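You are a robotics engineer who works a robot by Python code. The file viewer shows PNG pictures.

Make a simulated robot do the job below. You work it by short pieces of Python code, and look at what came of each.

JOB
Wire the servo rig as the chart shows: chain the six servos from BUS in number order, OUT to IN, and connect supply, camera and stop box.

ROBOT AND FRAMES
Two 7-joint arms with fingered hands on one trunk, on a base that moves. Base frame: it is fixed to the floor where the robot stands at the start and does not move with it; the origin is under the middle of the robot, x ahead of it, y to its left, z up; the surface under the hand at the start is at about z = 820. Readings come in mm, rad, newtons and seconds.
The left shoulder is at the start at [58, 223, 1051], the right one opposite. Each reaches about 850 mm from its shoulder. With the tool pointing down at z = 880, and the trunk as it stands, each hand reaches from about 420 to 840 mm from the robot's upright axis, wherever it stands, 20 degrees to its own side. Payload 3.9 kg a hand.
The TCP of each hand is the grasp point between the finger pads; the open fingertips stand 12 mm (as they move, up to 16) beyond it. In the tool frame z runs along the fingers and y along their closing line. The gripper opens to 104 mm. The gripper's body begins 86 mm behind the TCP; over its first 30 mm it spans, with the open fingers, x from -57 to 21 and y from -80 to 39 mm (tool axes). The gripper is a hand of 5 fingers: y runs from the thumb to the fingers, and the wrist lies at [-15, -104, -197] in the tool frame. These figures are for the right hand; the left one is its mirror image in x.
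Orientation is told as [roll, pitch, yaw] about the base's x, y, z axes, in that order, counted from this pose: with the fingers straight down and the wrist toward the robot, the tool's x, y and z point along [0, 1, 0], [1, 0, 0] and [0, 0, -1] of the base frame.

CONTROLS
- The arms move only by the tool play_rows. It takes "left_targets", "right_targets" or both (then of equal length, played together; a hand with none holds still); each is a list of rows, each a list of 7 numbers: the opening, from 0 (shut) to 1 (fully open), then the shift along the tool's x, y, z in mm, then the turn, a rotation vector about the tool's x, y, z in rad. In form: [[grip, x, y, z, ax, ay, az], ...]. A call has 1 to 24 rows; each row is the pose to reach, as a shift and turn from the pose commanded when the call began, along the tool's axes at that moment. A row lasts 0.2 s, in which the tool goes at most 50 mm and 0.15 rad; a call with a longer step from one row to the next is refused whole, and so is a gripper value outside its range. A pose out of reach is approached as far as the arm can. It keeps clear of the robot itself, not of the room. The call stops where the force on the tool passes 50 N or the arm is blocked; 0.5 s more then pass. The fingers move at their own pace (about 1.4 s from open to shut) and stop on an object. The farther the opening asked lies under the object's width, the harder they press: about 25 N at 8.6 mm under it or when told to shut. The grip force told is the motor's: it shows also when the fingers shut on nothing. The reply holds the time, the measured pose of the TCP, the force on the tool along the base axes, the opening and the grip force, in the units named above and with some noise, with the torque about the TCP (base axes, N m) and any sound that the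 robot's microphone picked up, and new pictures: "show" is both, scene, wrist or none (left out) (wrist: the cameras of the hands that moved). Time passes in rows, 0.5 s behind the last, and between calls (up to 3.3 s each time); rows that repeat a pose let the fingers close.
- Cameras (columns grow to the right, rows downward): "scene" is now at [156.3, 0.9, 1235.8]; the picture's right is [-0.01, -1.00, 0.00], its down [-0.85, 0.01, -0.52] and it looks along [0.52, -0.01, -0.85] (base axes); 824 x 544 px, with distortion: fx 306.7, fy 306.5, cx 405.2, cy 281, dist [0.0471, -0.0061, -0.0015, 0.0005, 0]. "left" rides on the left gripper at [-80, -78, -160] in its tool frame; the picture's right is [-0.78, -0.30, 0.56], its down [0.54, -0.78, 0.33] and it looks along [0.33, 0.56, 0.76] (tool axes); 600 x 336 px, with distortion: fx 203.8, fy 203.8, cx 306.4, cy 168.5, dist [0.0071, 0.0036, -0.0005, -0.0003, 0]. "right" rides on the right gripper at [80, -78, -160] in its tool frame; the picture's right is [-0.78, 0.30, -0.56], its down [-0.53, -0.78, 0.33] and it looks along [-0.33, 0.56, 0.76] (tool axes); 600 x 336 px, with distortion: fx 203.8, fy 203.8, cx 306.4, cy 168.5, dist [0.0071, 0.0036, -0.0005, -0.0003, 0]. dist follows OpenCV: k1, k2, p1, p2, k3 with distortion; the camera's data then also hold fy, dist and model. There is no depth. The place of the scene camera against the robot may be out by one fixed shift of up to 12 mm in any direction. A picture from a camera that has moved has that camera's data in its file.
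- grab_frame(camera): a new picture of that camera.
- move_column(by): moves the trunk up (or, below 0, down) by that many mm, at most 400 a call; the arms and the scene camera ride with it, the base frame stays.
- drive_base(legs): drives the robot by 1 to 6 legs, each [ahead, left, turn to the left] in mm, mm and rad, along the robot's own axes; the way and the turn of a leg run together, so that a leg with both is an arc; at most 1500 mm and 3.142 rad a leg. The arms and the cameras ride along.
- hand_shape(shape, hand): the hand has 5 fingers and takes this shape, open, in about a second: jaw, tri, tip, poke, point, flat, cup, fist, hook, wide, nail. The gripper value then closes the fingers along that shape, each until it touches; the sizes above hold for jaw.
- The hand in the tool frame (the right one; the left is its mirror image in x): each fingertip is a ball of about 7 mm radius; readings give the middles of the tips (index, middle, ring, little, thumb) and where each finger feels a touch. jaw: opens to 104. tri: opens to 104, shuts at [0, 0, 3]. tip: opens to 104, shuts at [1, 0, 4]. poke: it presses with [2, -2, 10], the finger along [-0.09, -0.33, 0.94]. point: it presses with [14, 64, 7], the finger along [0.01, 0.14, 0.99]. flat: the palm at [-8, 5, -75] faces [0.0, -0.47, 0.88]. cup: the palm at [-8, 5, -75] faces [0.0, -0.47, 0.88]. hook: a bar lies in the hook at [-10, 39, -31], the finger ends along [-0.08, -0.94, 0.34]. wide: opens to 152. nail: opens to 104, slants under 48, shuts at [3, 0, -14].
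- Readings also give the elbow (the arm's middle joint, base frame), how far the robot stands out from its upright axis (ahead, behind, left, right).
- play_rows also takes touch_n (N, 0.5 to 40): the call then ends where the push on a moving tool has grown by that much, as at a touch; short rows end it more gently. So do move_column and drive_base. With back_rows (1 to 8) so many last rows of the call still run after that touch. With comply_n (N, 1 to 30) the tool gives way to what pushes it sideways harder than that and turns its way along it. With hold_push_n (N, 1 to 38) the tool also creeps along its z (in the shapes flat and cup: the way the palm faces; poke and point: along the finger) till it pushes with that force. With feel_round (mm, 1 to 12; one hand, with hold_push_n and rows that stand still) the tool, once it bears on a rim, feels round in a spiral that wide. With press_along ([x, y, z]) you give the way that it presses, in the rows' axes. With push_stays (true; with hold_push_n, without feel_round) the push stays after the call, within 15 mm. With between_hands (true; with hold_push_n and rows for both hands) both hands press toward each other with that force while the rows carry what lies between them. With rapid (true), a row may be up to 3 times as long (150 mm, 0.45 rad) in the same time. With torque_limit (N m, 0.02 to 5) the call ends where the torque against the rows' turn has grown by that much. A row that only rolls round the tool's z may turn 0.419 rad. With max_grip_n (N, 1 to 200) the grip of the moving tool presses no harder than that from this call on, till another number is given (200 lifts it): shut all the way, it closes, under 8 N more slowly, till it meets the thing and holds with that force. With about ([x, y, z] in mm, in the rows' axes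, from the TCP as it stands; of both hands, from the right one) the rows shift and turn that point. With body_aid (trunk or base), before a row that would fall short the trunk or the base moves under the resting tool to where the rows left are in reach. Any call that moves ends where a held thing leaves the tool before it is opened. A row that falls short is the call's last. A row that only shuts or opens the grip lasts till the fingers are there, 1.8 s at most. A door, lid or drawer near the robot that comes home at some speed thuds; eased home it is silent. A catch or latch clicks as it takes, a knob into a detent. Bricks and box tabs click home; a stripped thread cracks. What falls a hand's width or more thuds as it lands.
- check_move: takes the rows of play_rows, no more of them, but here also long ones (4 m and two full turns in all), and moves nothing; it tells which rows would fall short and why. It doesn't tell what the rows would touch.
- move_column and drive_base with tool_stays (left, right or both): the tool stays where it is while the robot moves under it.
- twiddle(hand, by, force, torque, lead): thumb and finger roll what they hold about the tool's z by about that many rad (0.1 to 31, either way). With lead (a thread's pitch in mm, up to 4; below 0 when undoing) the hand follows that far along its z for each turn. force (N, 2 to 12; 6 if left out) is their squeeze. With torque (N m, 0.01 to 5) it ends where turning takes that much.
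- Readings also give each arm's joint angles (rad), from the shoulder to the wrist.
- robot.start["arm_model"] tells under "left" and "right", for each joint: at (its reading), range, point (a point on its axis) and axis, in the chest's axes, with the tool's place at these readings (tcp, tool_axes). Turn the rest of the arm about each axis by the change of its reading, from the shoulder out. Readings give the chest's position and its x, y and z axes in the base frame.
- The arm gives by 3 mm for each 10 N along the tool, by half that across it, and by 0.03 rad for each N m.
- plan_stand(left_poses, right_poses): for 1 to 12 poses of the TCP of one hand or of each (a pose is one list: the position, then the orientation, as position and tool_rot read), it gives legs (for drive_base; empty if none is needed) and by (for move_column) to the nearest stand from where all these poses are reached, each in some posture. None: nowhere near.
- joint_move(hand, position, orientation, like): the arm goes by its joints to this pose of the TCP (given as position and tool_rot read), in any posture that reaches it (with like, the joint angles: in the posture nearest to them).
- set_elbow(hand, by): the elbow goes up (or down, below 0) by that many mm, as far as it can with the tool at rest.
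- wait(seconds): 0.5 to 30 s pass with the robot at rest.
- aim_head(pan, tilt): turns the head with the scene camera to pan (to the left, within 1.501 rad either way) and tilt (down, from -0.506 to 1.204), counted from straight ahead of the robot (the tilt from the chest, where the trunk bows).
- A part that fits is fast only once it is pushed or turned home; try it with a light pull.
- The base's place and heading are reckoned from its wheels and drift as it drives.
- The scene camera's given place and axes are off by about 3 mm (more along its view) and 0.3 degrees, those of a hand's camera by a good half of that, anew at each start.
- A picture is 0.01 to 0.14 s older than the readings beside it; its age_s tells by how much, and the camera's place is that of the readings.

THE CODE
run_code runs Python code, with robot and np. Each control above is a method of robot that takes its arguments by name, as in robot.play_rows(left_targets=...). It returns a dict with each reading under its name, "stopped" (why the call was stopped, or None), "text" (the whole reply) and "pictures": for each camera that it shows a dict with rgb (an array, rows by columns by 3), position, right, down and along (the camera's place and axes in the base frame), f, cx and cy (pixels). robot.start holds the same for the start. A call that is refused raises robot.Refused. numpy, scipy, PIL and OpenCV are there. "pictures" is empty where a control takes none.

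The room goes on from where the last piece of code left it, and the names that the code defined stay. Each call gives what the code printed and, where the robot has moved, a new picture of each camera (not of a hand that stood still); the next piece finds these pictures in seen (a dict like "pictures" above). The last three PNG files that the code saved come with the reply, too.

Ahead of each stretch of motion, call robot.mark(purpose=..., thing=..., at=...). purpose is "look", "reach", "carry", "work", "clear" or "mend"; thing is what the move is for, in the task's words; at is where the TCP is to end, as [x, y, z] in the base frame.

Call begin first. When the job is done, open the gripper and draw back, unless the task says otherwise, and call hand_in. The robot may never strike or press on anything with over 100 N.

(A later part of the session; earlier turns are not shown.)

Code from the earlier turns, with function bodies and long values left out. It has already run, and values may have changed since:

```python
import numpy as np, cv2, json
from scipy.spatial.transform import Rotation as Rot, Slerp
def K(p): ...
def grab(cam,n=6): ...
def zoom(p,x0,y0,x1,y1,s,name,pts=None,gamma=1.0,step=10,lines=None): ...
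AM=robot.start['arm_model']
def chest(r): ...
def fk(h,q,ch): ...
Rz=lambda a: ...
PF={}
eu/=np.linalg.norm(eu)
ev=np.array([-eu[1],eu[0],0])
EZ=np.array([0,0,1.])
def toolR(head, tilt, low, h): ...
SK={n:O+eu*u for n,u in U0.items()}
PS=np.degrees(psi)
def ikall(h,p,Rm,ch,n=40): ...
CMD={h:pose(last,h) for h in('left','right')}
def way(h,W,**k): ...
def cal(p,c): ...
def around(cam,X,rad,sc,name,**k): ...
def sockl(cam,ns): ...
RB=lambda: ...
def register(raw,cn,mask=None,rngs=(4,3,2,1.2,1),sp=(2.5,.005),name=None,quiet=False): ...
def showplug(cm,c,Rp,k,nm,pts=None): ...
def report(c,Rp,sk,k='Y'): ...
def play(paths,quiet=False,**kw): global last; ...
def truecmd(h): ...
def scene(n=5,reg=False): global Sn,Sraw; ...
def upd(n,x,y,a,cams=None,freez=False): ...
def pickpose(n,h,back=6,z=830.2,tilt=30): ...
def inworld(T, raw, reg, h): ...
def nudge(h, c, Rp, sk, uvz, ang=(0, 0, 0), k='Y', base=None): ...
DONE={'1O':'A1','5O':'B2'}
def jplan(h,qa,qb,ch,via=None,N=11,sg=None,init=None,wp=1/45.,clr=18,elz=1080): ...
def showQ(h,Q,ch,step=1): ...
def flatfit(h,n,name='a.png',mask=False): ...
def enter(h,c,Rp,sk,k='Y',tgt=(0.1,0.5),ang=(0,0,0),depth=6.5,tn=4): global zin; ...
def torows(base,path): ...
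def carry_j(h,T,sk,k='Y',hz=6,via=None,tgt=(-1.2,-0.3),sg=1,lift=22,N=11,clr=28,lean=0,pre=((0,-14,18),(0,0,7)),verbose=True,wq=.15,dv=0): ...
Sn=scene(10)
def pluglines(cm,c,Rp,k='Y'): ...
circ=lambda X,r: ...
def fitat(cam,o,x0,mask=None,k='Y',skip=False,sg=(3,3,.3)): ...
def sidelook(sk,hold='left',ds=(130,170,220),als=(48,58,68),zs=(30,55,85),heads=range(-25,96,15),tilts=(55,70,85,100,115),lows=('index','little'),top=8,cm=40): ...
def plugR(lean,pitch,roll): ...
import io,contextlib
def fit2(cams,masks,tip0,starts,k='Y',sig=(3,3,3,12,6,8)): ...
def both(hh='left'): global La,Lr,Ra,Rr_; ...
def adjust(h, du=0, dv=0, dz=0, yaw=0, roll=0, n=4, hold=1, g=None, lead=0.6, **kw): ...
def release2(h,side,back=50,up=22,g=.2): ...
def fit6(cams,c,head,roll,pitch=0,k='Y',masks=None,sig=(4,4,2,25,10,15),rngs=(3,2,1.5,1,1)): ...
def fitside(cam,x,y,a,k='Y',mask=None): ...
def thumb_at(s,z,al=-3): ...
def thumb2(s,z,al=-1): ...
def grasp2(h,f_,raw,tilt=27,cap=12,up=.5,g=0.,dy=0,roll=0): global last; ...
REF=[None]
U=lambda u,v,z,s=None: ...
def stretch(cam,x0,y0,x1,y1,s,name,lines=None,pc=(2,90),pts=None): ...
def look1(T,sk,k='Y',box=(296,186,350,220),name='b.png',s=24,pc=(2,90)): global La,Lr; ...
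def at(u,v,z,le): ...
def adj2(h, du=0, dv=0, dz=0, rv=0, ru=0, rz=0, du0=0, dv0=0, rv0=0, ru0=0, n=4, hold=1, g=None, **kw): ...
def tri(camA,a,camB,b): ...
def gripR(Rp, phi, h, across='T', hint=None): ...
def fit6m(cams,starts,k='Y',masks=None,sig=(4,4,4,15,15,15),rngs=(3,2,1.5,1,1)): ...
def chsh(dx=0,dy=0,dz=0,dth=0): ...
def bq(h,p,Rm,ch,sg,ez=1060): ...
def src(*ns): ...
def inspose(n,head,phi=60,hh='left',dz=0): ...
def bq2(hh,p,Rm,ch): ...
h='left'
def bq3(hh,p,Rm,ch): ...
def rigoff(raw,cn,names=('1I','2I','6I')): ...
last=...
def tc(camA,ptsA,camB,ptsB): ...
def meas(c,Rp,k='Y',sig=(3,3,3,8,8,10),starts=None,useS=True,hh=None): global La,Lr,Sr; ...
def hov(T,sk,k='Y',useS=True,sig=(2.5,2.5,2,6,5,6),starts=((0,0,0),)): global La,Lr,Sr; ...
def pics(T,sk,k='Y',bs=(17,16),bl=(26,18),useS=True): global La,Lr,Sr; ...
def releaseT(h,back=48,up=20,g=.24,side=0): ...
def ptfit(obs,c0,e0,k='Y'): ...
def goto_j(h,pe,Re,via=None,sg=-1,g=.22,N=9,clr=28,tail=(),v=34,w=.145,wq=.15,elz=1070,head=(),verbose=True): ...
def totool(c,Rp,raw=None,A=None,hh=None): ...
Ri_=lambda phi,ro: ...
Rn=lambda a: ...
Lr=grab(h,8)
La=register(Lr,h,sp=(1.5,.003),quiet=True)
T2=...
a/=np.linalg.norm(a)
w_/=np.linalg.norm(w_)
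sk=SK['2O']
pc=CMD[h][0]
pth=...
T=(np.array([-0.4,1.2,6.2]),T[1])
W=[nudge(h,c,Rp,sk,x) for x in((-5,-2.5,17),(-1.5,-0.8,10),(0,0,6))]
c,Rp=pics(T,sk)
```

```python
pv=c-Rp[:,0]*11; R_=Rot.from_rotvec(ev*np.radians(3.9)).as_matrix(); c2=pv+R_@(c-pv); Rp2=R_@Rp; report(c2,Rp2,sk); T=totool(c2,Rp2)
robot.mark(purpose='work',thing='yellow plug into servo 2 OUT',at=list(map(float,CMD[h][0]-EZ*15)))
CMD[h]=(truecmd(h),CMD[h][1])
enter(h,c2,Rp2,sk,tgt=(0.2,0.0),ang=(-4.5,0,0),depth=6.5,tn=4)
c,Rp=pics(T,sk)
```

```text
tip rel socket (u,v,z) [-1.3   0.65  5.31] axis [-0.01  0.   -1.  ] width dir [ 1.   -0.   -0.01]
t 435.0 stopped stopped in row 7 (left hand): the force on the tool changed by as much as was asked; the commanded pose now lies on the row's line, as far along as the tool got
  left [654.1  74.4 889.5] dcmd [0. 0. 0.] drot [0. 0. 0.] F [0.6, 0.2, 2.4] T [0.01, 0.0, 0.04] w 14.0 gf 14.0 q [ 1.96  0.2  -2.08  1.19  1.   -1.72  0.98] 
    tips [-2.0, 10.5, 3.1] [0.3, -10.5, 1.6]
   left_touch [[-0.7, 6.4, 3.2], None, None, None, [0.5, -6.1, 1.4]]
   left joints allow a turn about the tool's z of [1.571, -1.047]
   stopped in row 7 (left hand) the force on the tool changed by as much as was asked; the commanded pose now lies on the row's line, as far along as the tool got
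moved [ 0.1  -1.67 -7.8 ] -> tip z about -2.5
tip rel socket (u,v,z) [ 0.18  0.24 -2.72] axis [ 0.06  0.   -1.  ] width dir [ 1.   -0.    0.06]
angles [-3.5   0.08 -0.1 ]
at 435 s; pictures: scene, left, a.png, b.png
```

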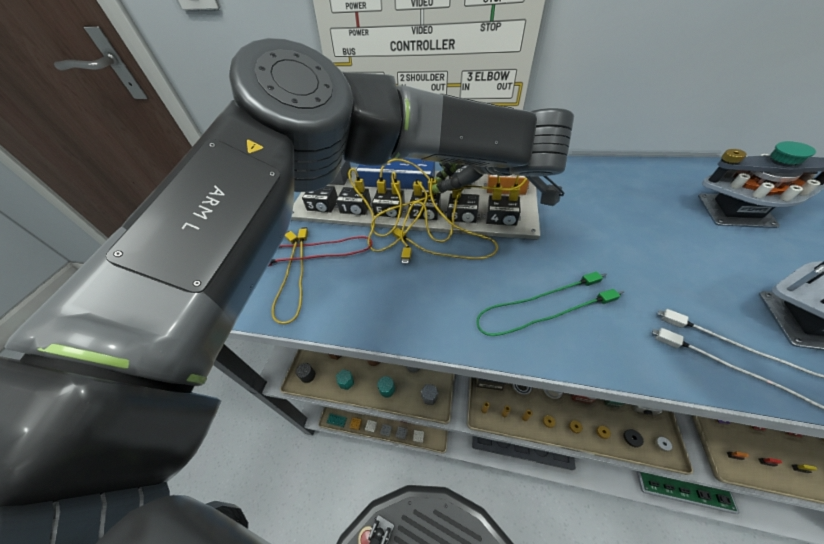

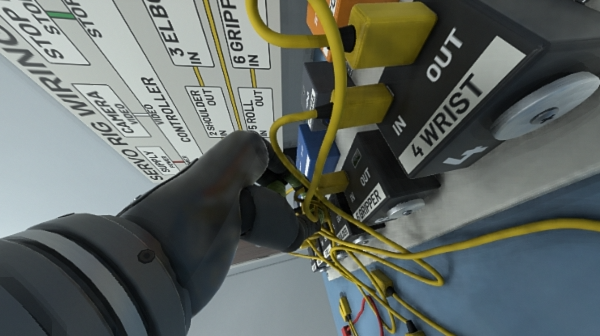

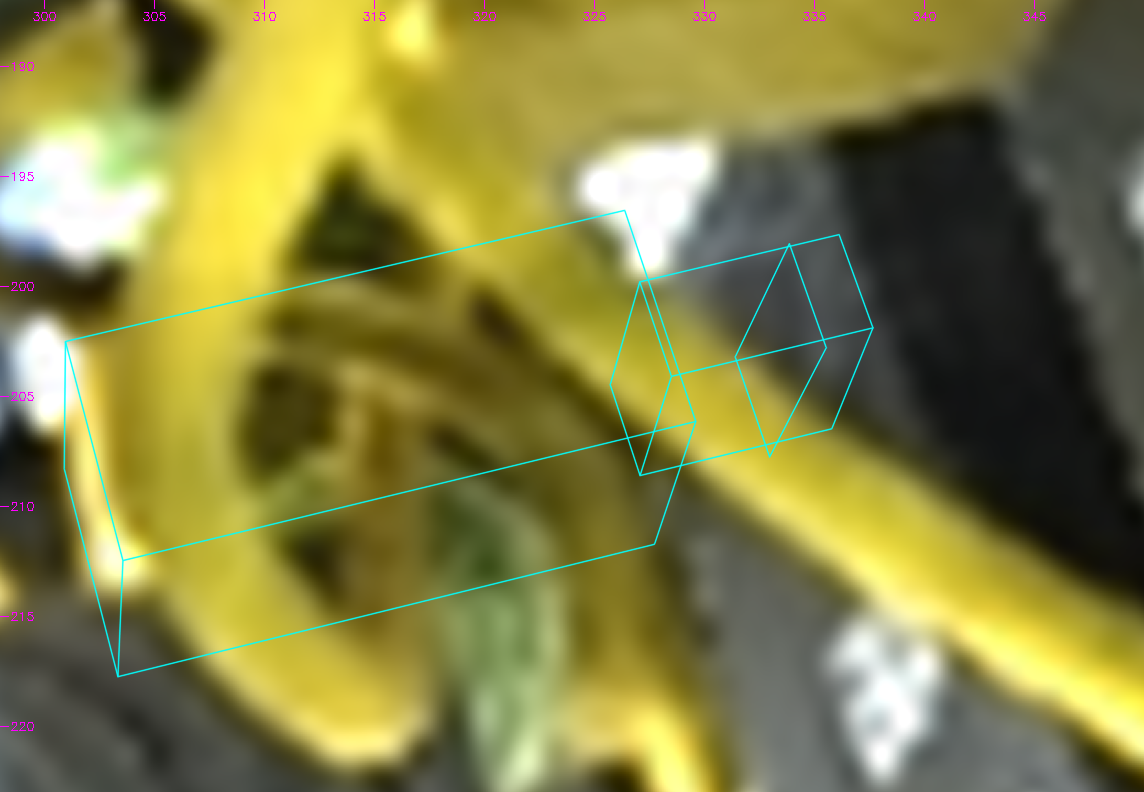

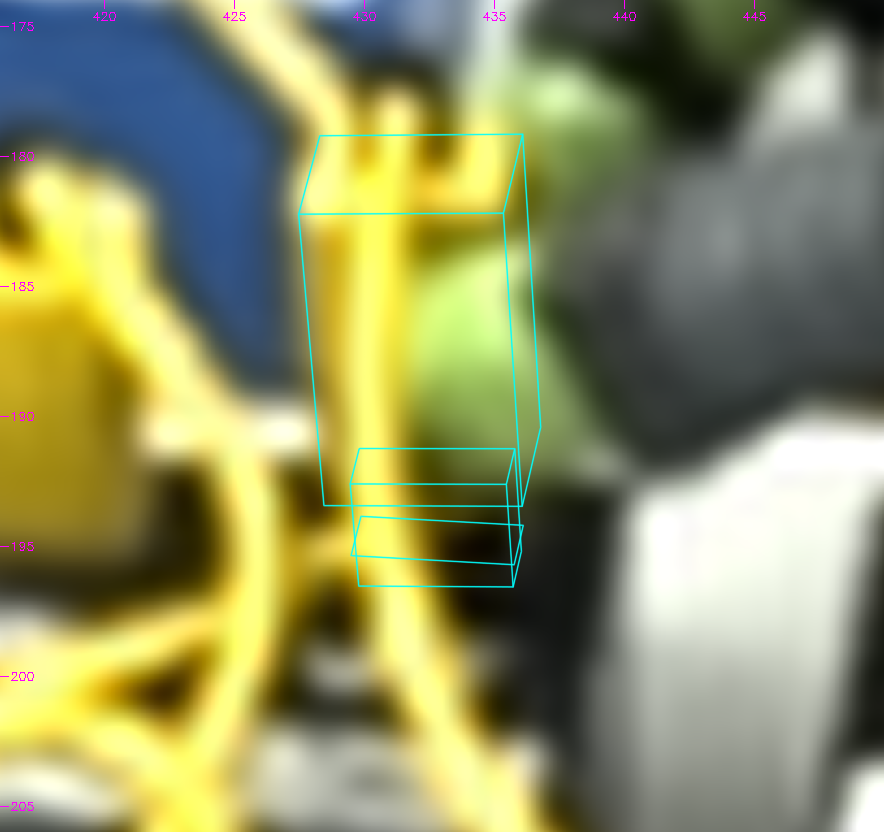

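```python
r=adj2(h,du=-0.8,dz=15.5,ru=4.8,dv=0.3,rv=1.5,n=8,hold=1)
c,Rp=pics(T,sk)
```

```text
t 437.0 stopped None
  left [654.2  73.2 879.1] dcmd [ 0.09 -2.11  5.46] drot [ 0.06 -0.19  0.38] F [0.0, -3.1, 12.5] T [-0.02, -0.01, 0.03] w 14.1 gf 14.2 q [ 1.94  0.19 -2.11  1.21  0.94 -1.74  1.07] 
    tips [-2.0, 10.5, 3.1] [3.5, -10.6, 0.7]
   left_touch [[-1.3, 7.4, 3.0], None, None, None, [2.0, -4.8, 1.0]]
   left joints allow a turn about the tool's z of [1.745, -1.047]
   heard snap
moved [  1.19  -0.19 -10.4 ] F uvz [ 3.01 -0.75 12.5 ]
tip rel socket (u,v,z) [  0.25   1.59 -12.56] axis [ 0.03  0.09 -1.  ] width dir [1.   0.   0.03]
angles [-1.8   4.98  0.05]
at 437 s; pictures: scene, left, a.png, b.png
```

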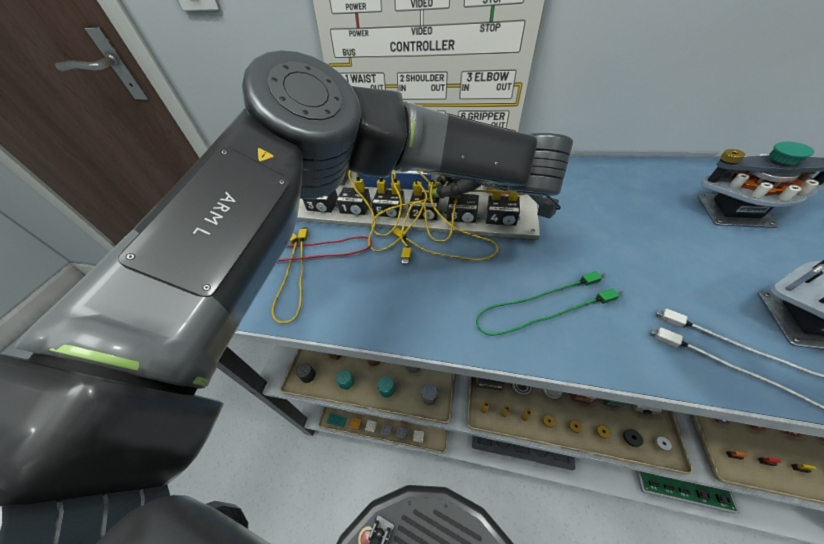

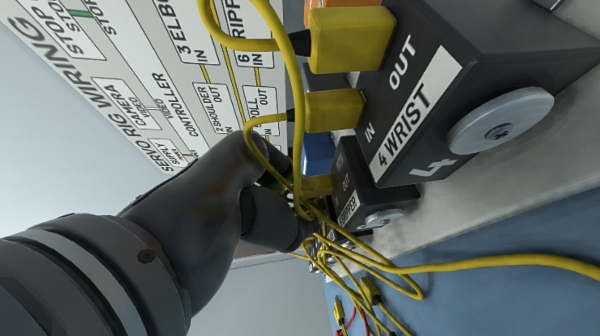

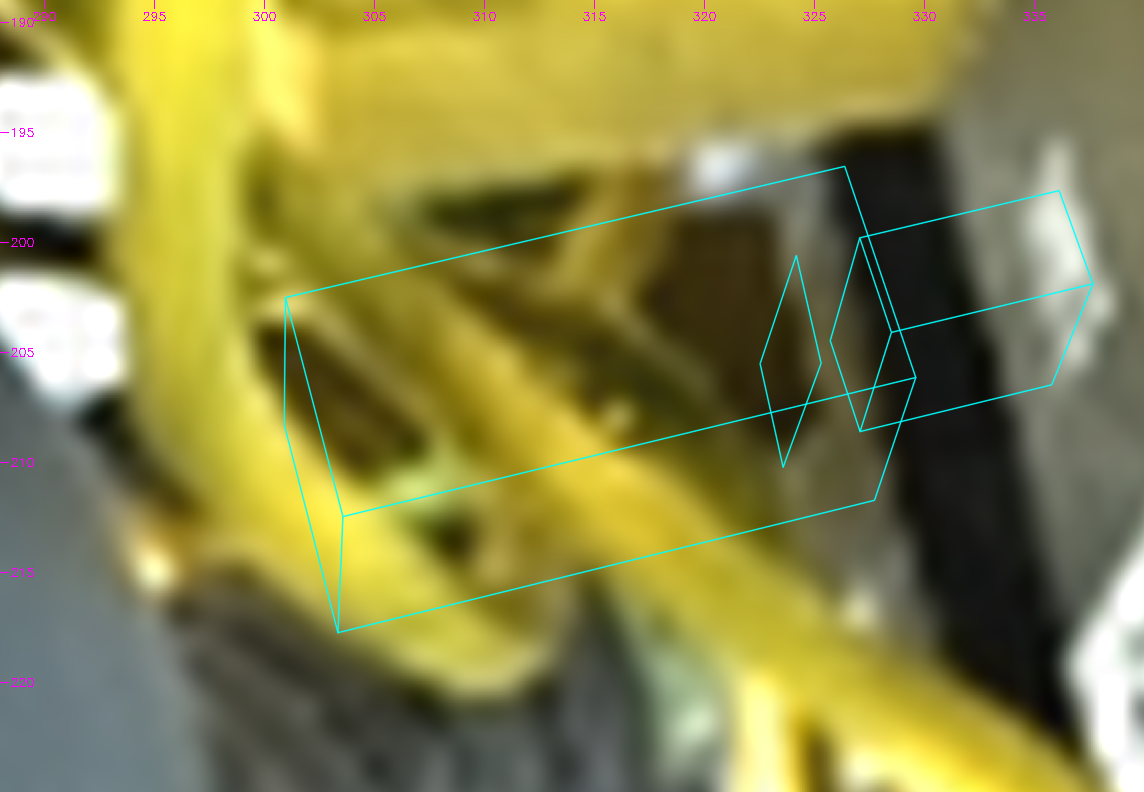

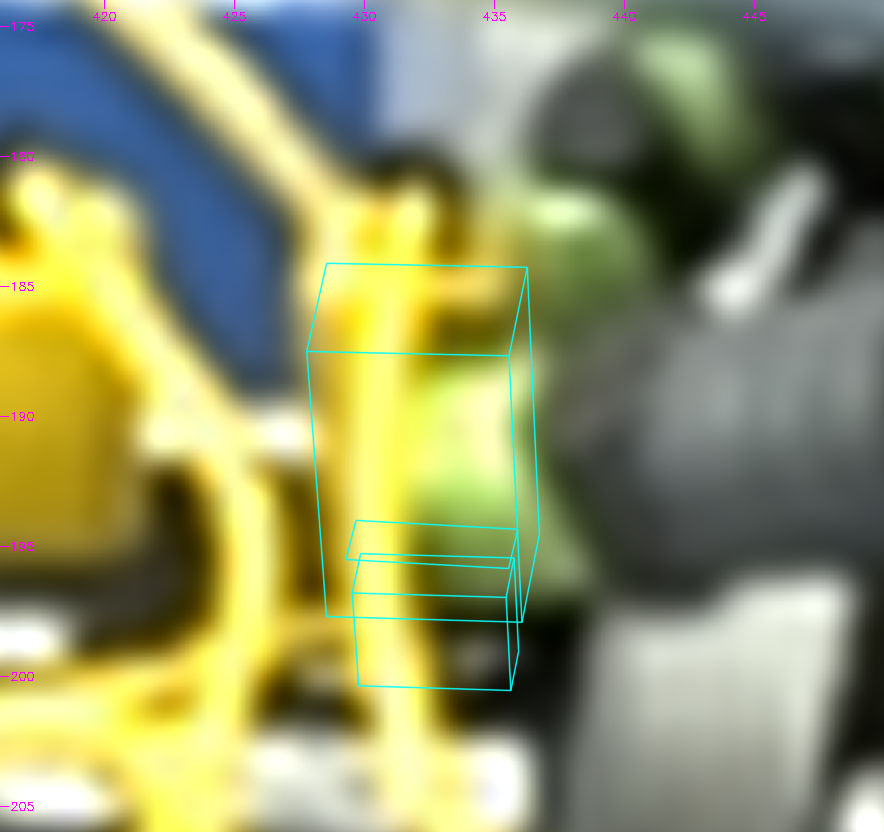

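```python
DONE['2O']='D2'
rel_,w1=releaseT(h,back=30,up=22,g=.22)
w2=(w1[0]+np.array([16,-16,36])@RB(),Rot.from_rotvec(ev*np.radians(-8)).as_matrix()@w1[1],.24)
robot.mark(purpose='clear',thing='yellow plug in servo 2 OUT',at=list(map(float,w2[0])))
play({h:rel_},quiet=True); print(last['left_force'],last['left_gripper_width'])
play({h:way(h,[w1,w2],v=12,w=.1,rnd=10)},touch_n=3)
scene(6); around(Sn,sk+EZ*10-ev*40,70,7,'a.png'); Lr=grab(h,6); zoom(Lr,250,80,520,336,4.2,'b.png')
```

```text
[0.6, -1.4, 0.4] 24.3
t 441.7 stopped None
  left [650.4  25.6 941.9] dcmd [ 1.51 -0.06  2.3 ] drot [-0.05 -0.37  0.08] F [0.6, -0.1, -0.1] T [0.0, -0.01, -0.01] w 24.1 gf 0.0 q [ 2.05  0.17 -1.99  1.23  1.04 -1.79  1.07] 
    tips [-0.1, 19.2, 3.9] [0.6, -20.7, 3.1]
   left joints allow a turn about the tool's z of [1.745, -0.873]
at 442 s; pictures: scene, left, a.png, b.png
```

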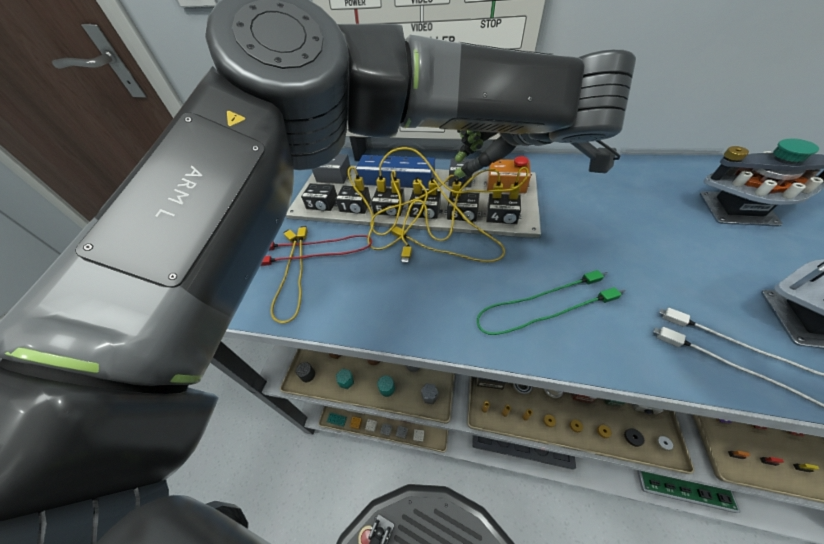

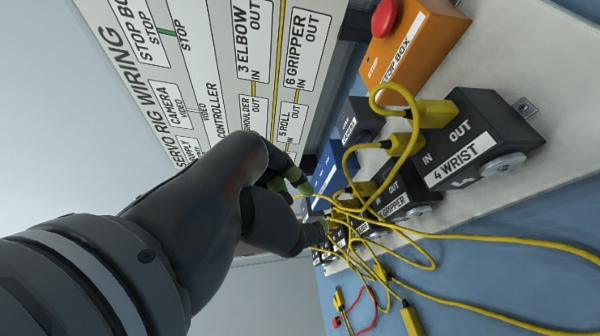

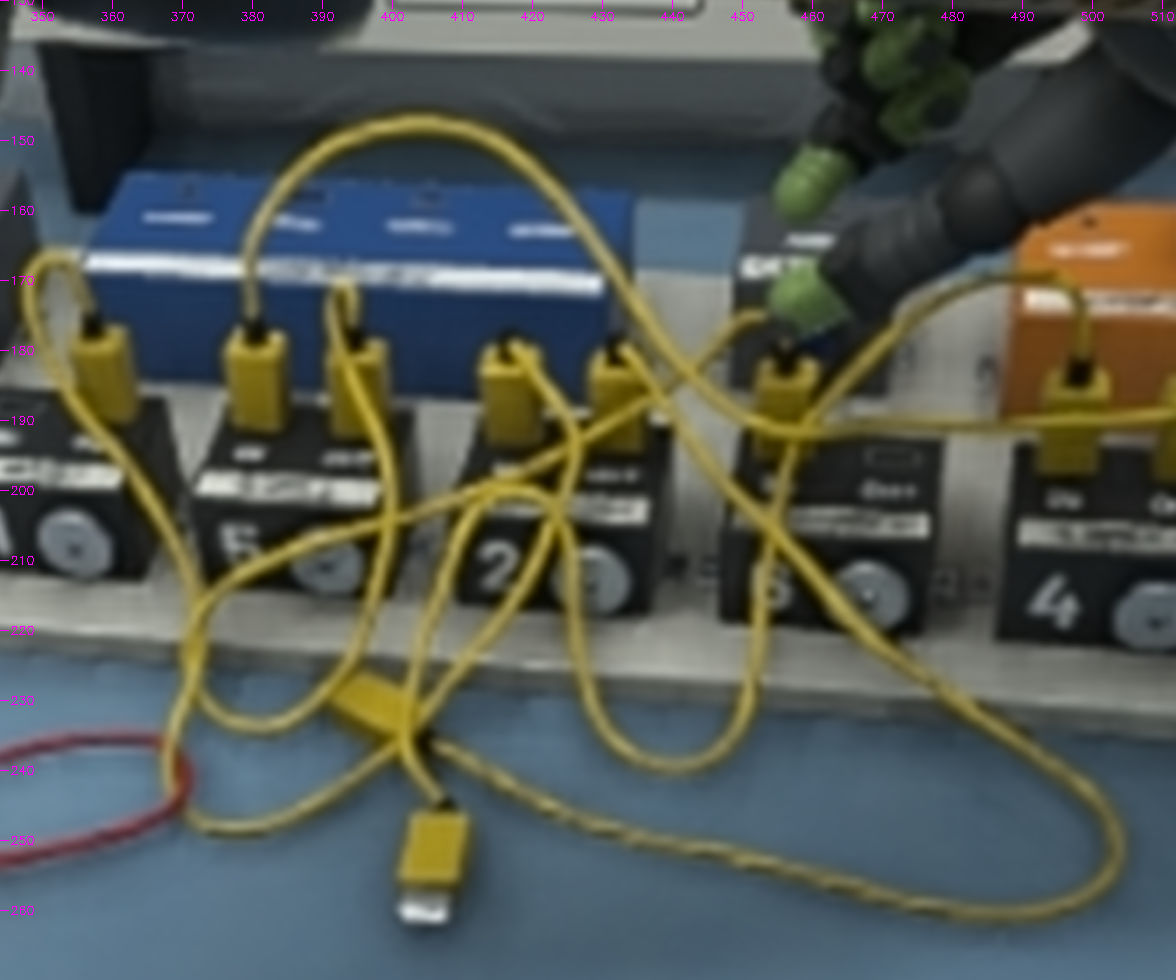

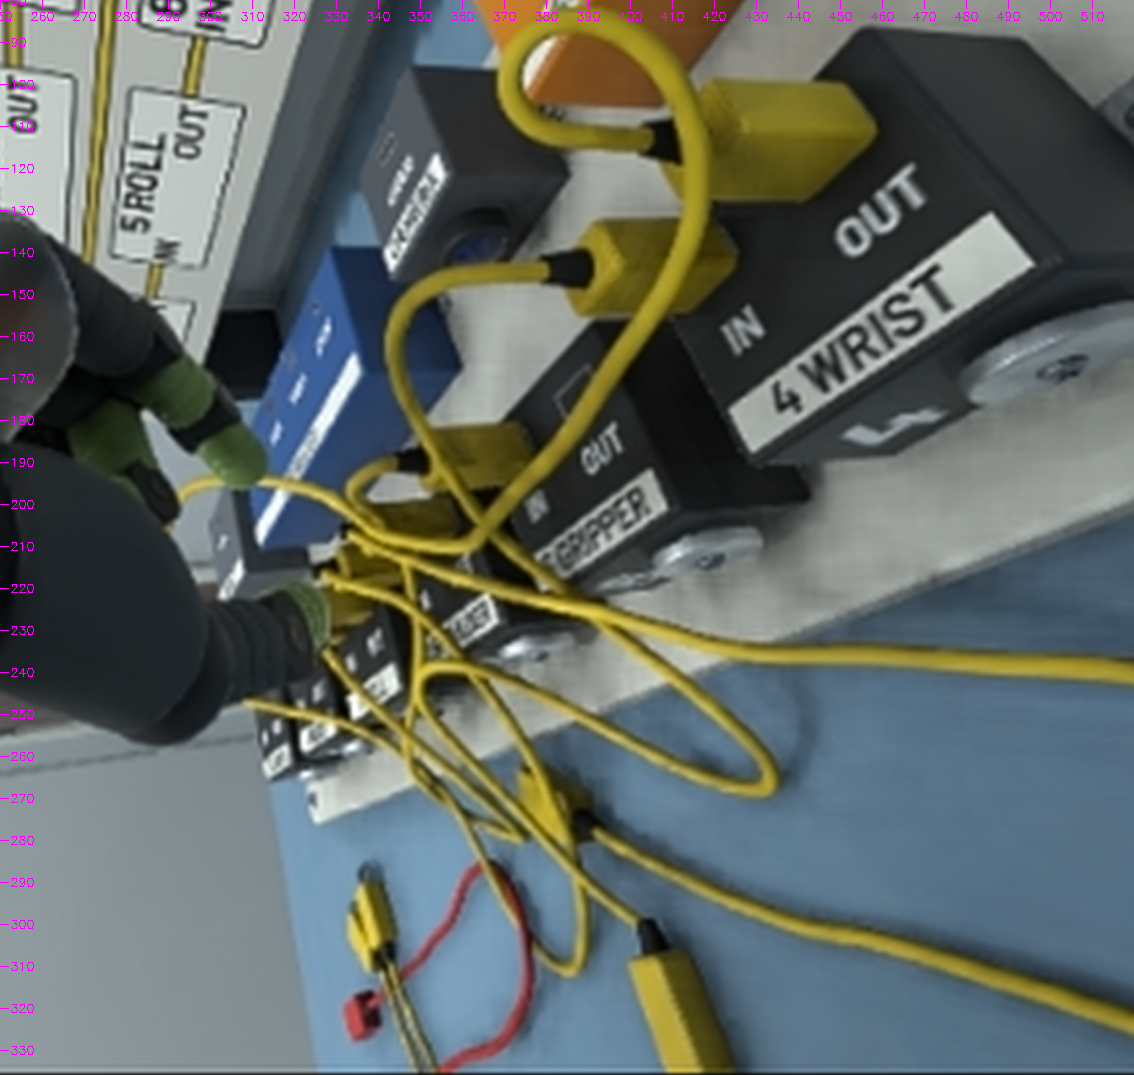

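```python
scene(10); Sr=register(Sraw,'scene'); La=register(Lr,h,sp=(2,.004))
for n in('C1','C2'): upd(n,*PF[n][[0,1,3]],cams=[Sr])
zoom(Sr,255,215,325,285,14,'a.png',lines=sum([pluglines(Sr,PF[n][:3],Rz(np.radians(PF[n][3]))) for n in('C1','C2')],[]),gamma=.8)
ch=chest(last); print(np.array(AM[h]['range']).T)
for n in('C2','C1'):
    for tilt in(24,30):
        p_,R_=pickpose(n,h,tilt=tilt,z=828,back=6); print(n,tilt,bq(h,p_,R_,ch,-1),'|',bq(h,p_,R_,ch,1))
for n in('1I','3O','3I','BUS'):
    p_,R_=inspose(n,PS-4,63); print(n,bq(h,p_,R_,ch,-1),'|',bq(h,p_,R_,ch,1))
PF['E1']=np.array([520,77,826,-164.]); p_,R_=pickpose('E1',h,tilt=27,z=828,back=6); print('E1',bq(h,p_,R_,ch,-1),'|',bq(h,p_,R_,ch,1))
```

```text
register scene N 249 med 0.182 shift(u,v,z) [-0.59 -0.07  1.03] turn mrad [0.28 0.39 1.61]
register left N 278 med 0.1085 shift(u,v,z) [-0.52  0.73 -0.37] turn mrad [-1.2  -0.76  2.28]
C1 [477.82 316.75 826.    68.79] 15.4
C2 [493.23 299.02 826.    28.09] 14.8
[[-1.15 -0.4  -2.57  0.03 -2.86 -2.01 -3.  ]
 [ 2.97  2.57  2.57  2.51  2.86  2.01  3.  ]]
C2 24 [ 1.8   1.16 -1.79  1.93  0.98 -1.93  2.92] m0.08 ez1054 cd106 | [ 2.2   1.06 -2.31  1.93 -2.    1.74 -0.12] m0.26 ez1115 cd106
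C2 30 [ 1.66  1.18 -1.66  1.99  0.85 -1.96  2.97] m0.03 ez1037 cd106 | [ 2.18  1.08 -2.31  1.99 -2.1   1.75 -0.01] m0.26 ez1109 cd106
C1 24 [ 2.13  0.88 -2.31  1.53  1.6  -1.87 -2.85] m0.14 ez1120 cd100 | [ 2.16  0.86 -2.37  1.53 -1.51  1.83  0.29] m0.17 ez1129 cd101
C1 30 [ 2.15  0.84 -2.37  1.58  1.57 -1.85 -2.74] m0.16 ez1127 cd97 | [ 2.15  0.84 -2.37  1.58 -1.57  1.85  0.4 ] m0.16 ez1127 cd97
1I [ 1.73  1.46 -1.72  1.72  2.41 -0.33 -2.21] m0.45 ez1047 cd106 | [ 2.08  1.45 -2.11  1.72 -0.59  0.3   0.82] m0.45 ez1059 cd106
3O [ 0.76  1.48 -0.68  1.63  2.41 -0.49 -2.29] m0.45 ez1025 cd106 | [ 2.09  1.51 -2.11  1.63 -0.47  0.43  0.66] m0.45 ez1054 cd106
3I [ 0.36  1.45 -0.23  1.56  2.4  -0.6  -2.32] m0.46 ez1011 cd106 | [-0.66  1.63  0.62  1.56 -0.34  0.51  0.54] m0.50 ez1059 cd106
BUS [ 1.66  1.07 -1.59  1.29  2.37 -0.4  -2.15] m0.49 ez1035 cd106 | [ 1.82  1.06 -1.85  1.29 -0.48  0.35  0.79] m0.71 ez1059 cd106
E1 [ 1.73  0.83 -1.72  1.18  2.42 -1.41 -0.92] m0.45 ez1044 cd77 | [ 1.8   0.82 -1.85  1.18 -0.64  1.37  2.18] m0.64 ez1058 cd77
at 442 s; pictures: a.png
```

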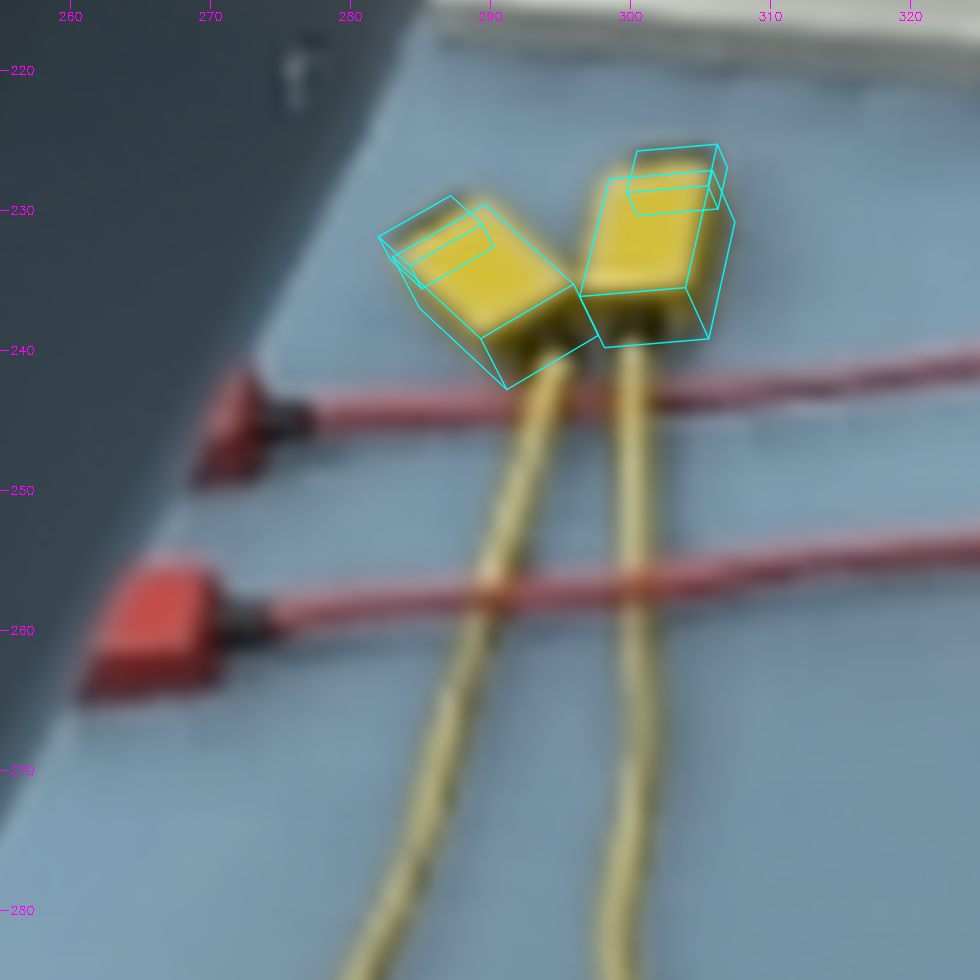

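```python
p_,R_=inspose('1I',PS-4,63)
for tag,c_ in(('now',ch),('dy-100',chsh(25,-100)),('turn+.25',chsh(0,0,0,14)),('turn-.25',chsh(0,0,0,-14)),('dy+150',chsh(-36,150)),('dz+80',chsh(0,0,80)),('dx-60',chsh(-60,0))):
    S_=[s for s in ikall(h,p_,R_,c_,24) if s[0][5]>0 and s[2][2]>930 and s[0][1]<2.1 and s[0][2]<0]
    print(tag,[(int(s[2][2]),round(s[0][4],1),round(s[0][5],2)) for s in S_])
r_=robot.check_move(left_targets=torows(CMD[h],[(*pickpose('C2',h,tilt=25,z=850,back=6),.2)])); print(r_['text'])
```

```text
now [(1070, np.float64(-0.5), np.float64(0.29)), (1060, np.float64(-0.6), np.float64(0.3)), (1052, np.float64(-0.7), np.float64(0.32)), (1045, np.float64(-0.7), np.float64(0.34)), (1039, np.float64(-0.8), np.float64(0.35)), (1032, np.float64(-0.9), np.float64(0.37)), (1024, np.float64(-0.9), np.float64(0.39)), (1013, np.float64(-1.0), np.float64(0.42)), (999, np.float64(-1.1), np.float64(0.47)), (976, np.float64(-1.2), np.float64(0.54)), (935, np.float64(-1.4), np.float64(0.69))]
dy-100 [(1052, np.float64(-0.4), np.float64(0.6)), (1050, np.float64(-0.4), np.float64(0.6)), (1048, np.float64(-0.4), np.float64(0.6)), (1047, np.float64(-0.4), np.float64(0.61)), (1045, np.float64(-0.4), np.float64(0.61)), (1044, np.float64(-0.4), np.float64(0.61)), (1042, np.float64(-0.4), np.float64(0.61)), (1040, np.float64(-0.5), np.float64(0.62)), (1036, np.float64(-0.5), np.float64(0.62)), (1029, np.float64(-0.5), np.float64(0.63)), (1132, np.float64(0.4), np.float64(0.61)), (1011, np.float64(-0.7), np.float64(0.67))]
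turn+.25 [(1117, np.float64(0.4), np.float64(0.31)), (1089, np.float64(-0.1), np.float64(0.29)), (1064, np.float64(-0.4), np.float64(0.31)), (1040, np.float64(-0.7), np.float64(0.36)), (1017, np.float64(-1.0), np.float64(0.42)), (992, np.float64(-1.1), np.float64(0.5)), (967, np.float64(-1.3), np.float64(0.58)), (938, np.float64(-1.4), np.float64(0.69))]
turn-.25 [(983, np.float64(-1.1), np.float64(0.55)), (1025, np.float64(-0.9), np.float64(0.43)), (1056, np.float64(-0.6), np.float64(0.36)), (1084, np.float64(-0.2), np.float64(0.32)), (1113, np.float64(0.2), np.float64(0.31)), (1151, np.float64(0.7), np.float64(0.38))]
dy+150 [(1062, np.float64(-2.4), np.float64(0.23)), (1041, np.float64(-2.3), np.float64(0.29)), (1019, np.float64(-2.2), np.float64(0.35)), (997, np.float64(-2.1), np.float64(0.41)), (973, np.float64(-2.1), np.float64(0.49)), (944, np.float64(-2.1), np.float64(0.58))]
dz+80 [(1141, np.float64(0.5), np.float64(0.27)), (1128, np.float64(0.2), np.float64(0.25)), (1118, np.float64(0.0), np.float64(0.25)), (1108, np.float64(-0.1), np.float64(0.25)), (1099, np.float64(-0.3), np.float64(0.26)), (1089, np.float64(-0.4), np.float64(0.27)), (1078, np.float64(-0.6), np.float64(0.29)), (1064, np.float64(-0.8), np.float64(0.32)), (1045, np.float64(-1.0), np.float64(0.38)), (1017, np.float64(-1.2), np.float64(0.47)), (975, np.float64(-1.4), np.float64(0.62))]
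dx-60 [(1093, np.float64(0.0), np.float64(0.32)), (1074, np.float64(-0.3), np.float64(0.33)), (1058, np.float64(-0.5), np.float64(0.35)), (1043, np.float64(-0.7), np.float64(0.38)), (1028, np.float64(-0.8), np.float64(0.41)), (1013, np.float64(-0.9), np.float64(0.46)), (996, np.float64(-1.1), np.float64(0.51)), (976, np.float64(-1.2), np.float64(0.57)), (951, np.float64(-1.3), np.float64(0.66))]
every row is in reach
left fingertips at the last pose, as now bent (base frame): [[478.0, 312.0, 849.0], [463.0, 278.0, 891.0], [448.0, 267.0, 892.0], [437.0, 260.0, 894.0], [497.0, 277.0, 850.0]]
at 442 s; pictures: scene
```

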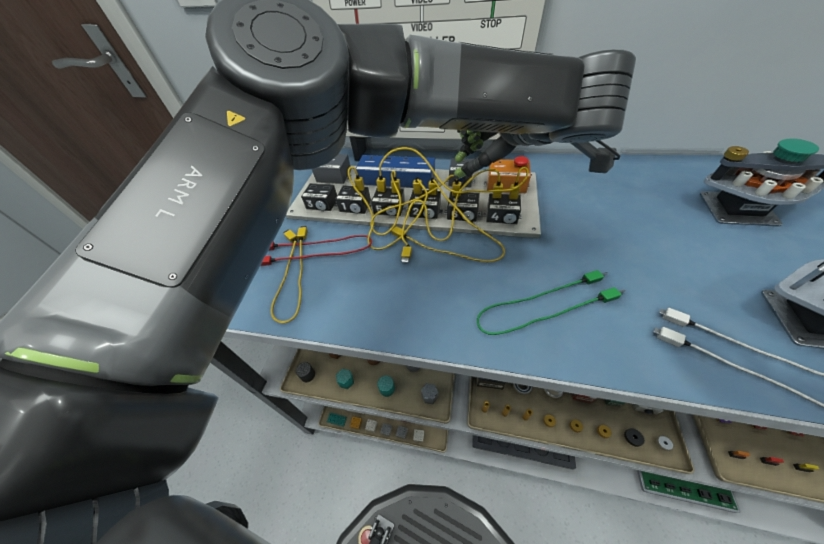

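```python
REF[0]=None; sk=SK['1I']
pg,Rg=pickpose('C2',h,tilt=25,z=828,back=-12); pg=pg-Rg[:,1]*2
p0=CMD[h][0]
pthA=goto_j(h,pg+EZ*30,Rg,via=[p0+[-50,20,25],np.array([530,200,960.]),pg+[5,-15,75]],g=.22,N=11,tail=[(pg+EZ*14,Rg,.22)],v=40)
qa=[s for s in ikall(h,pg+EZ*30,Rg,ch,80) if s[0][5]<0 and s[2][2]>960 and s[0][1]<2.1]; qa=max(qa,key=lambda s:s[1])[0]; print(qa)
pb,Rb=inspose('1I',PS-4,64,dz=25); pb=pb-ev*14-eu*8
for ez in(1070,1110,1140):
    qb=min([s for s in ikall(h,pb,Rb,ch,120) if s[0][5]>0 and s[0][1]<2.1 and s[0][2]<0],key=lambda s:abs(s[2][2]-ez))[0]
    Q,cost=jplan(h,qa,qb,ch,via=[pg*.8+pb*.2+EZ*70,pb-ev*55+EZ*12],N=11,clr=28,sg=None,elz=ez+20); print(ez,'cost',cost); showQ(h,Q,ch,2)
    rows=[pthA[i] for i in np.linspace(2,len(pthA)-1,8).round().astype(int)]+[(pg,Rg,.2)]+[fk(h,q,ch)[:2]+(.2,) for q in Q]+[(*inspose('1I',PS-4,64,dz=-12),.2)]
    r_=robot.check_move(left_targets=torows(CMD[h],rows)); print(r_['text'].split('\n')[0])
```

```text
cost 5.2
[ 2.05  0.17 -1.99  1.23  1.04 -1.79  1.07] [650.  24. 942.] 106 1142 nose head  -51 elev  -70 | z head  101 tilt   43 | y head   19 elev   6
[ 2.12  0.41 -1.86  1.4   1.26 -1.74  1.31] [617.  44. 951.] 106 1157 nose head  -60 elev  -48 | z head  124 tilt   20 | y head   30 elev  -1
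[ 2.16  0.69 -1.8   1.55  1.41 -1.74  1.55] [580. 102. 961.] 106 1153 nose head  -49 elev  -34 | z head -168 tilt   11 | y head   47 elev  -9
[ 2.17  0.95 -1.81  1.65  1.42 -1.77  1.83] [546. 190. 950.] 106 1132 nose head  -27 elev  -26 | z head -108 tilt   13 | y head   69 elev -13
[ 2.15  1.12 -1.86  1.72  1.34 -1.77  2.15] [525. 256. 919.] 106 1110 nose head   -5 elev  -20 | z head  -61 tilt   14 | y head   89 elev -12
[ 2.1   1.16 -1.92  1.8   1.21 -1.78  2.51] [515. 290. 885.] 106 1096 nose head   13 elev  -13 | z head  -11 tilt   16 | y head  105 elev  -7
[ 2.02  1.12 -1.98  1.87  1.06 -1.88  2.89] [503. 302. 861.] 106 1088 nose head   28 elev   -3 | z head   28 tilt   24 | y head  118 elev   0
min clear [111. 131.  91.  16.  13.  21.  52.  52.  86.  49.  83. 128.]
18 rows: every row is in reach
[ 2.02  1.12 -1.98  1.87  1.06 -1.88  2.89]
1070 cost 6.421041852876671
[ 2.02  1.12 -1.98  1.87  1.06 -1.88  2.89] [503. 302. 861.] 106 1088 nose head   28 elev   -3 | z head   28 tilt   24 | y head  118 elev   0
[ 2.13  1.31 -1.98  2.05  0.88 -1.66  2.54] [513. 300. 891.] 106 1081 nose head    4 elev    0 | z head    1 tilt   29 | y head   94 elev  -1
[ 2.2   1.48 -2.02  2.16  0.68 -1.37  2.19] [523. 290. 914.] 106 1063 nose head  -19 elev    5 | z head   -8 tilt   33 | y head   71 elev   6
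[ 2.23  1.6  -2.11  2.2   0.43 -0.99  1.86] [538. 270. 924.] 106 1044 nose head  -45 elev    2 | z head  -10 tilt   37 | y head   45 elev  22
[ 2.28  1.65 -2.23  2.14  0.13 -0.55  1.54] [555. 248. 935.] 106 1034 nose head  -67 elev  -13 | z head   -4 tilt   42 | y head    9 elev  41
[ 2.38  1.62 -2.36  1.98 -0.25 -0.1   1.22] [577. 242. 938.] 106 1039 nose head  -79 elev  -46 | z head    6 tilt   52 | y head  -46 elev  38
[ 2.55  1.5  -2.52  1.78 -0.67  0.33  0.91] [592. 257. 920.] 106 1065 nose head   10 elev  -87 | z head    9 tilt   64 | y head  -80 elev   0
every row is in reach
1110 cost 11.35145517311603
[ 2.02  1.12 -1.98  1.87  1.06 -1.88  2.89] [503. 302. 861.] 106 1088 nose head   28 elev   -3 | z head   28 tilt   24 | y head  118 elev   0
[ 1.78  1.36 -1.55  1.99  0.98 -1.62  2.41] [516. 294. 885.] 106 1054 nose head    2 elev   -1 | z head  -17 tilt   28 | y head   93 elev -10
[ 1.45  1.55 -1.17  2.07  0.93 -1.27  1.93] [520. 291. 917.] 106 1050 nose head  -25 elev    3 | z head  -29 tilt   31 | y head   64 elev  -2
[ 1.05  1.66 -0.86  2.11  0.87 -0.83  1.44] [527. 270. 929.] 106 1069 nose head  -56 elev   -3 | z head  -25 tilt   28 | y head   32 elev  15
[ 0.64  1.74 -0.57  2.07  0.79 -0.39  0.95] [539. 252. 932.] 106 1097 nose head  -80 elev  -24 | z head   -4 tilt   30 | y head   -5 elev  30
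[ 0.22  1.82 -0.29  1.96  0.66 -0.01  0.44] [561. 256. 930.] 106 1127 nose head  -95 elev  -55 | z head   12 tilt   44 | y head  -48 elev  25
[-0.2   1.92 -0.02  1.78  0.5   0.3  -0.08] [592. 257. 920.] 106 1146 nose head   10 elev  -87 | z head    9 tilt   63 | y head  -80 elev   0
every row is in reach
1140 cost 12.247906741618918
[ 2.02  1.12 -1.98  1.87  1.06 -1.88  2.89] [503. 302. 861.] 106 1088 nose head   28 elev   -3 | z head   28 tilt   24 | y head  118 elev   0
[ 1.77  1.37 -1.54  1.99  0.98 -1.6   2.41] [516. 294. 885.] 106 1054 nose head    2 elev    0 | z head  -18 tilt   29 | y head   92 elev -11
[ 1.44  1.56 -1.17  2.08  0.93 -1.23  1.93] [519. 291. 917.] 106 1052 nose head  -25 elev    4 | z head  -30 tilt   32 | y head   63 elev  -2
[ 1.04  1.68 -0.86  2.11  0.88 -0.78  1.45] [525. 270. 930.] 106 1074 nose head  -56 elev   -3 | z head  -26 tilt   29 | y head   32 elev  16
[ 0.62  1.76 -0.57  2.07  0.79 -0.35  0.95] [537. 252. 933.] 106 1104 nose head  -81 elev  -24 | z head   -5 tilt   30 | y head   -6 elev  30
[ 0.21  1.84 -0.29  1.95  0.66  0.01  0.44] [560. 255. 930.] 106 1132 nose head  -96 elev  -56 | z head   12 tilt   44 | y head  -49 elev  24
[-0.2   1.92 -0.02  1.78  0.5   0.3  -0.08] [592. 257. 920.] 106 1146 nose head   10 elev  -87 | z head    9 tilt   63 | y head  -80 elev   0
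every row is in reach
at 442 s; pictures: scene
```

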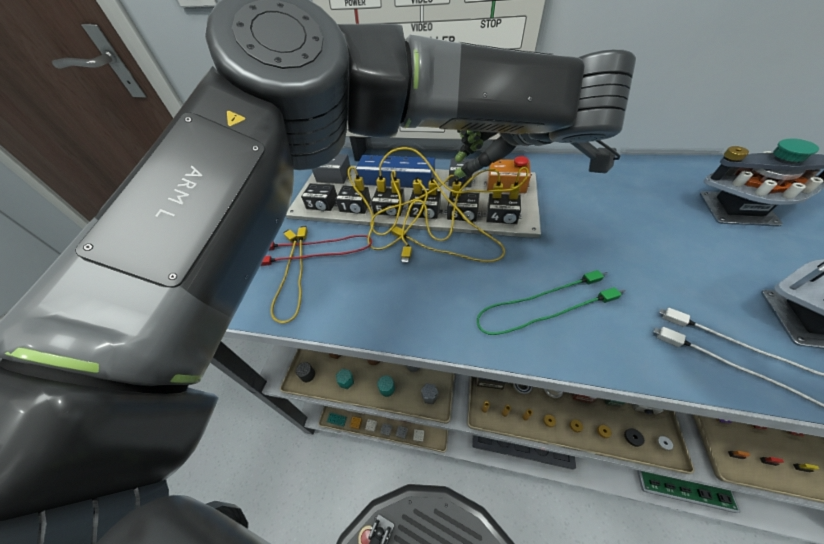

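```python
robot.mark(purpose='reach',thing='yellow lead for BUS to servo 1 IN',at=list(map(float,pg)))
play({h:pthA},max_grip_n=14)
f2,T,raw=flatfit(h,'C2','a.png',mask=True); f1,T1,_=flatfit(h,'C1',None,mask=True); zoom(raw,250,130,400,280,6,'b.png',gamma=.8,lines=sum([pluglines(cal(raw,h),f[:3],Rz(np.radians(f[3]))) for f in(f1,f2)],[]))
```

```text
t 446.2 stopped None
  left [503.9 302.  843.5] dcmd [ 0.59 -0.47 -1.67] drot [-0.25  0.21  0.28] F [0.5, -0.9, -0.5] T [0.05, 0.03, -0.01] w 22.9 gf 0.0 q [ 1.83  1.12 -1.8   1.86  0.99 -1.92  2.89] 
    tips [0.1, 17.6, 4.4] [-0.2, -19.0, 2.9]
   left joints allow a turn about the tool's z of [2.269, -0.175]
C2 hand cam [494.35 298.45 826.    29.31] 6.4 was [493.23 299.02 826.    28.09] tag-reading [ 0.44 -3.45  0.44]
T [15.53  4.7  12.59] yaw 1.0
C1 hand cam [478.   312.5  826.    78.18] 13.0 was [477.82 316.75 826.    68.79] tag-reading [ 0.44 -3.45  0.44]
T [22.54 24.81  9.3 ] yaw 43.8
at 446 s; pictures: scene, left, a.png, b.png
```

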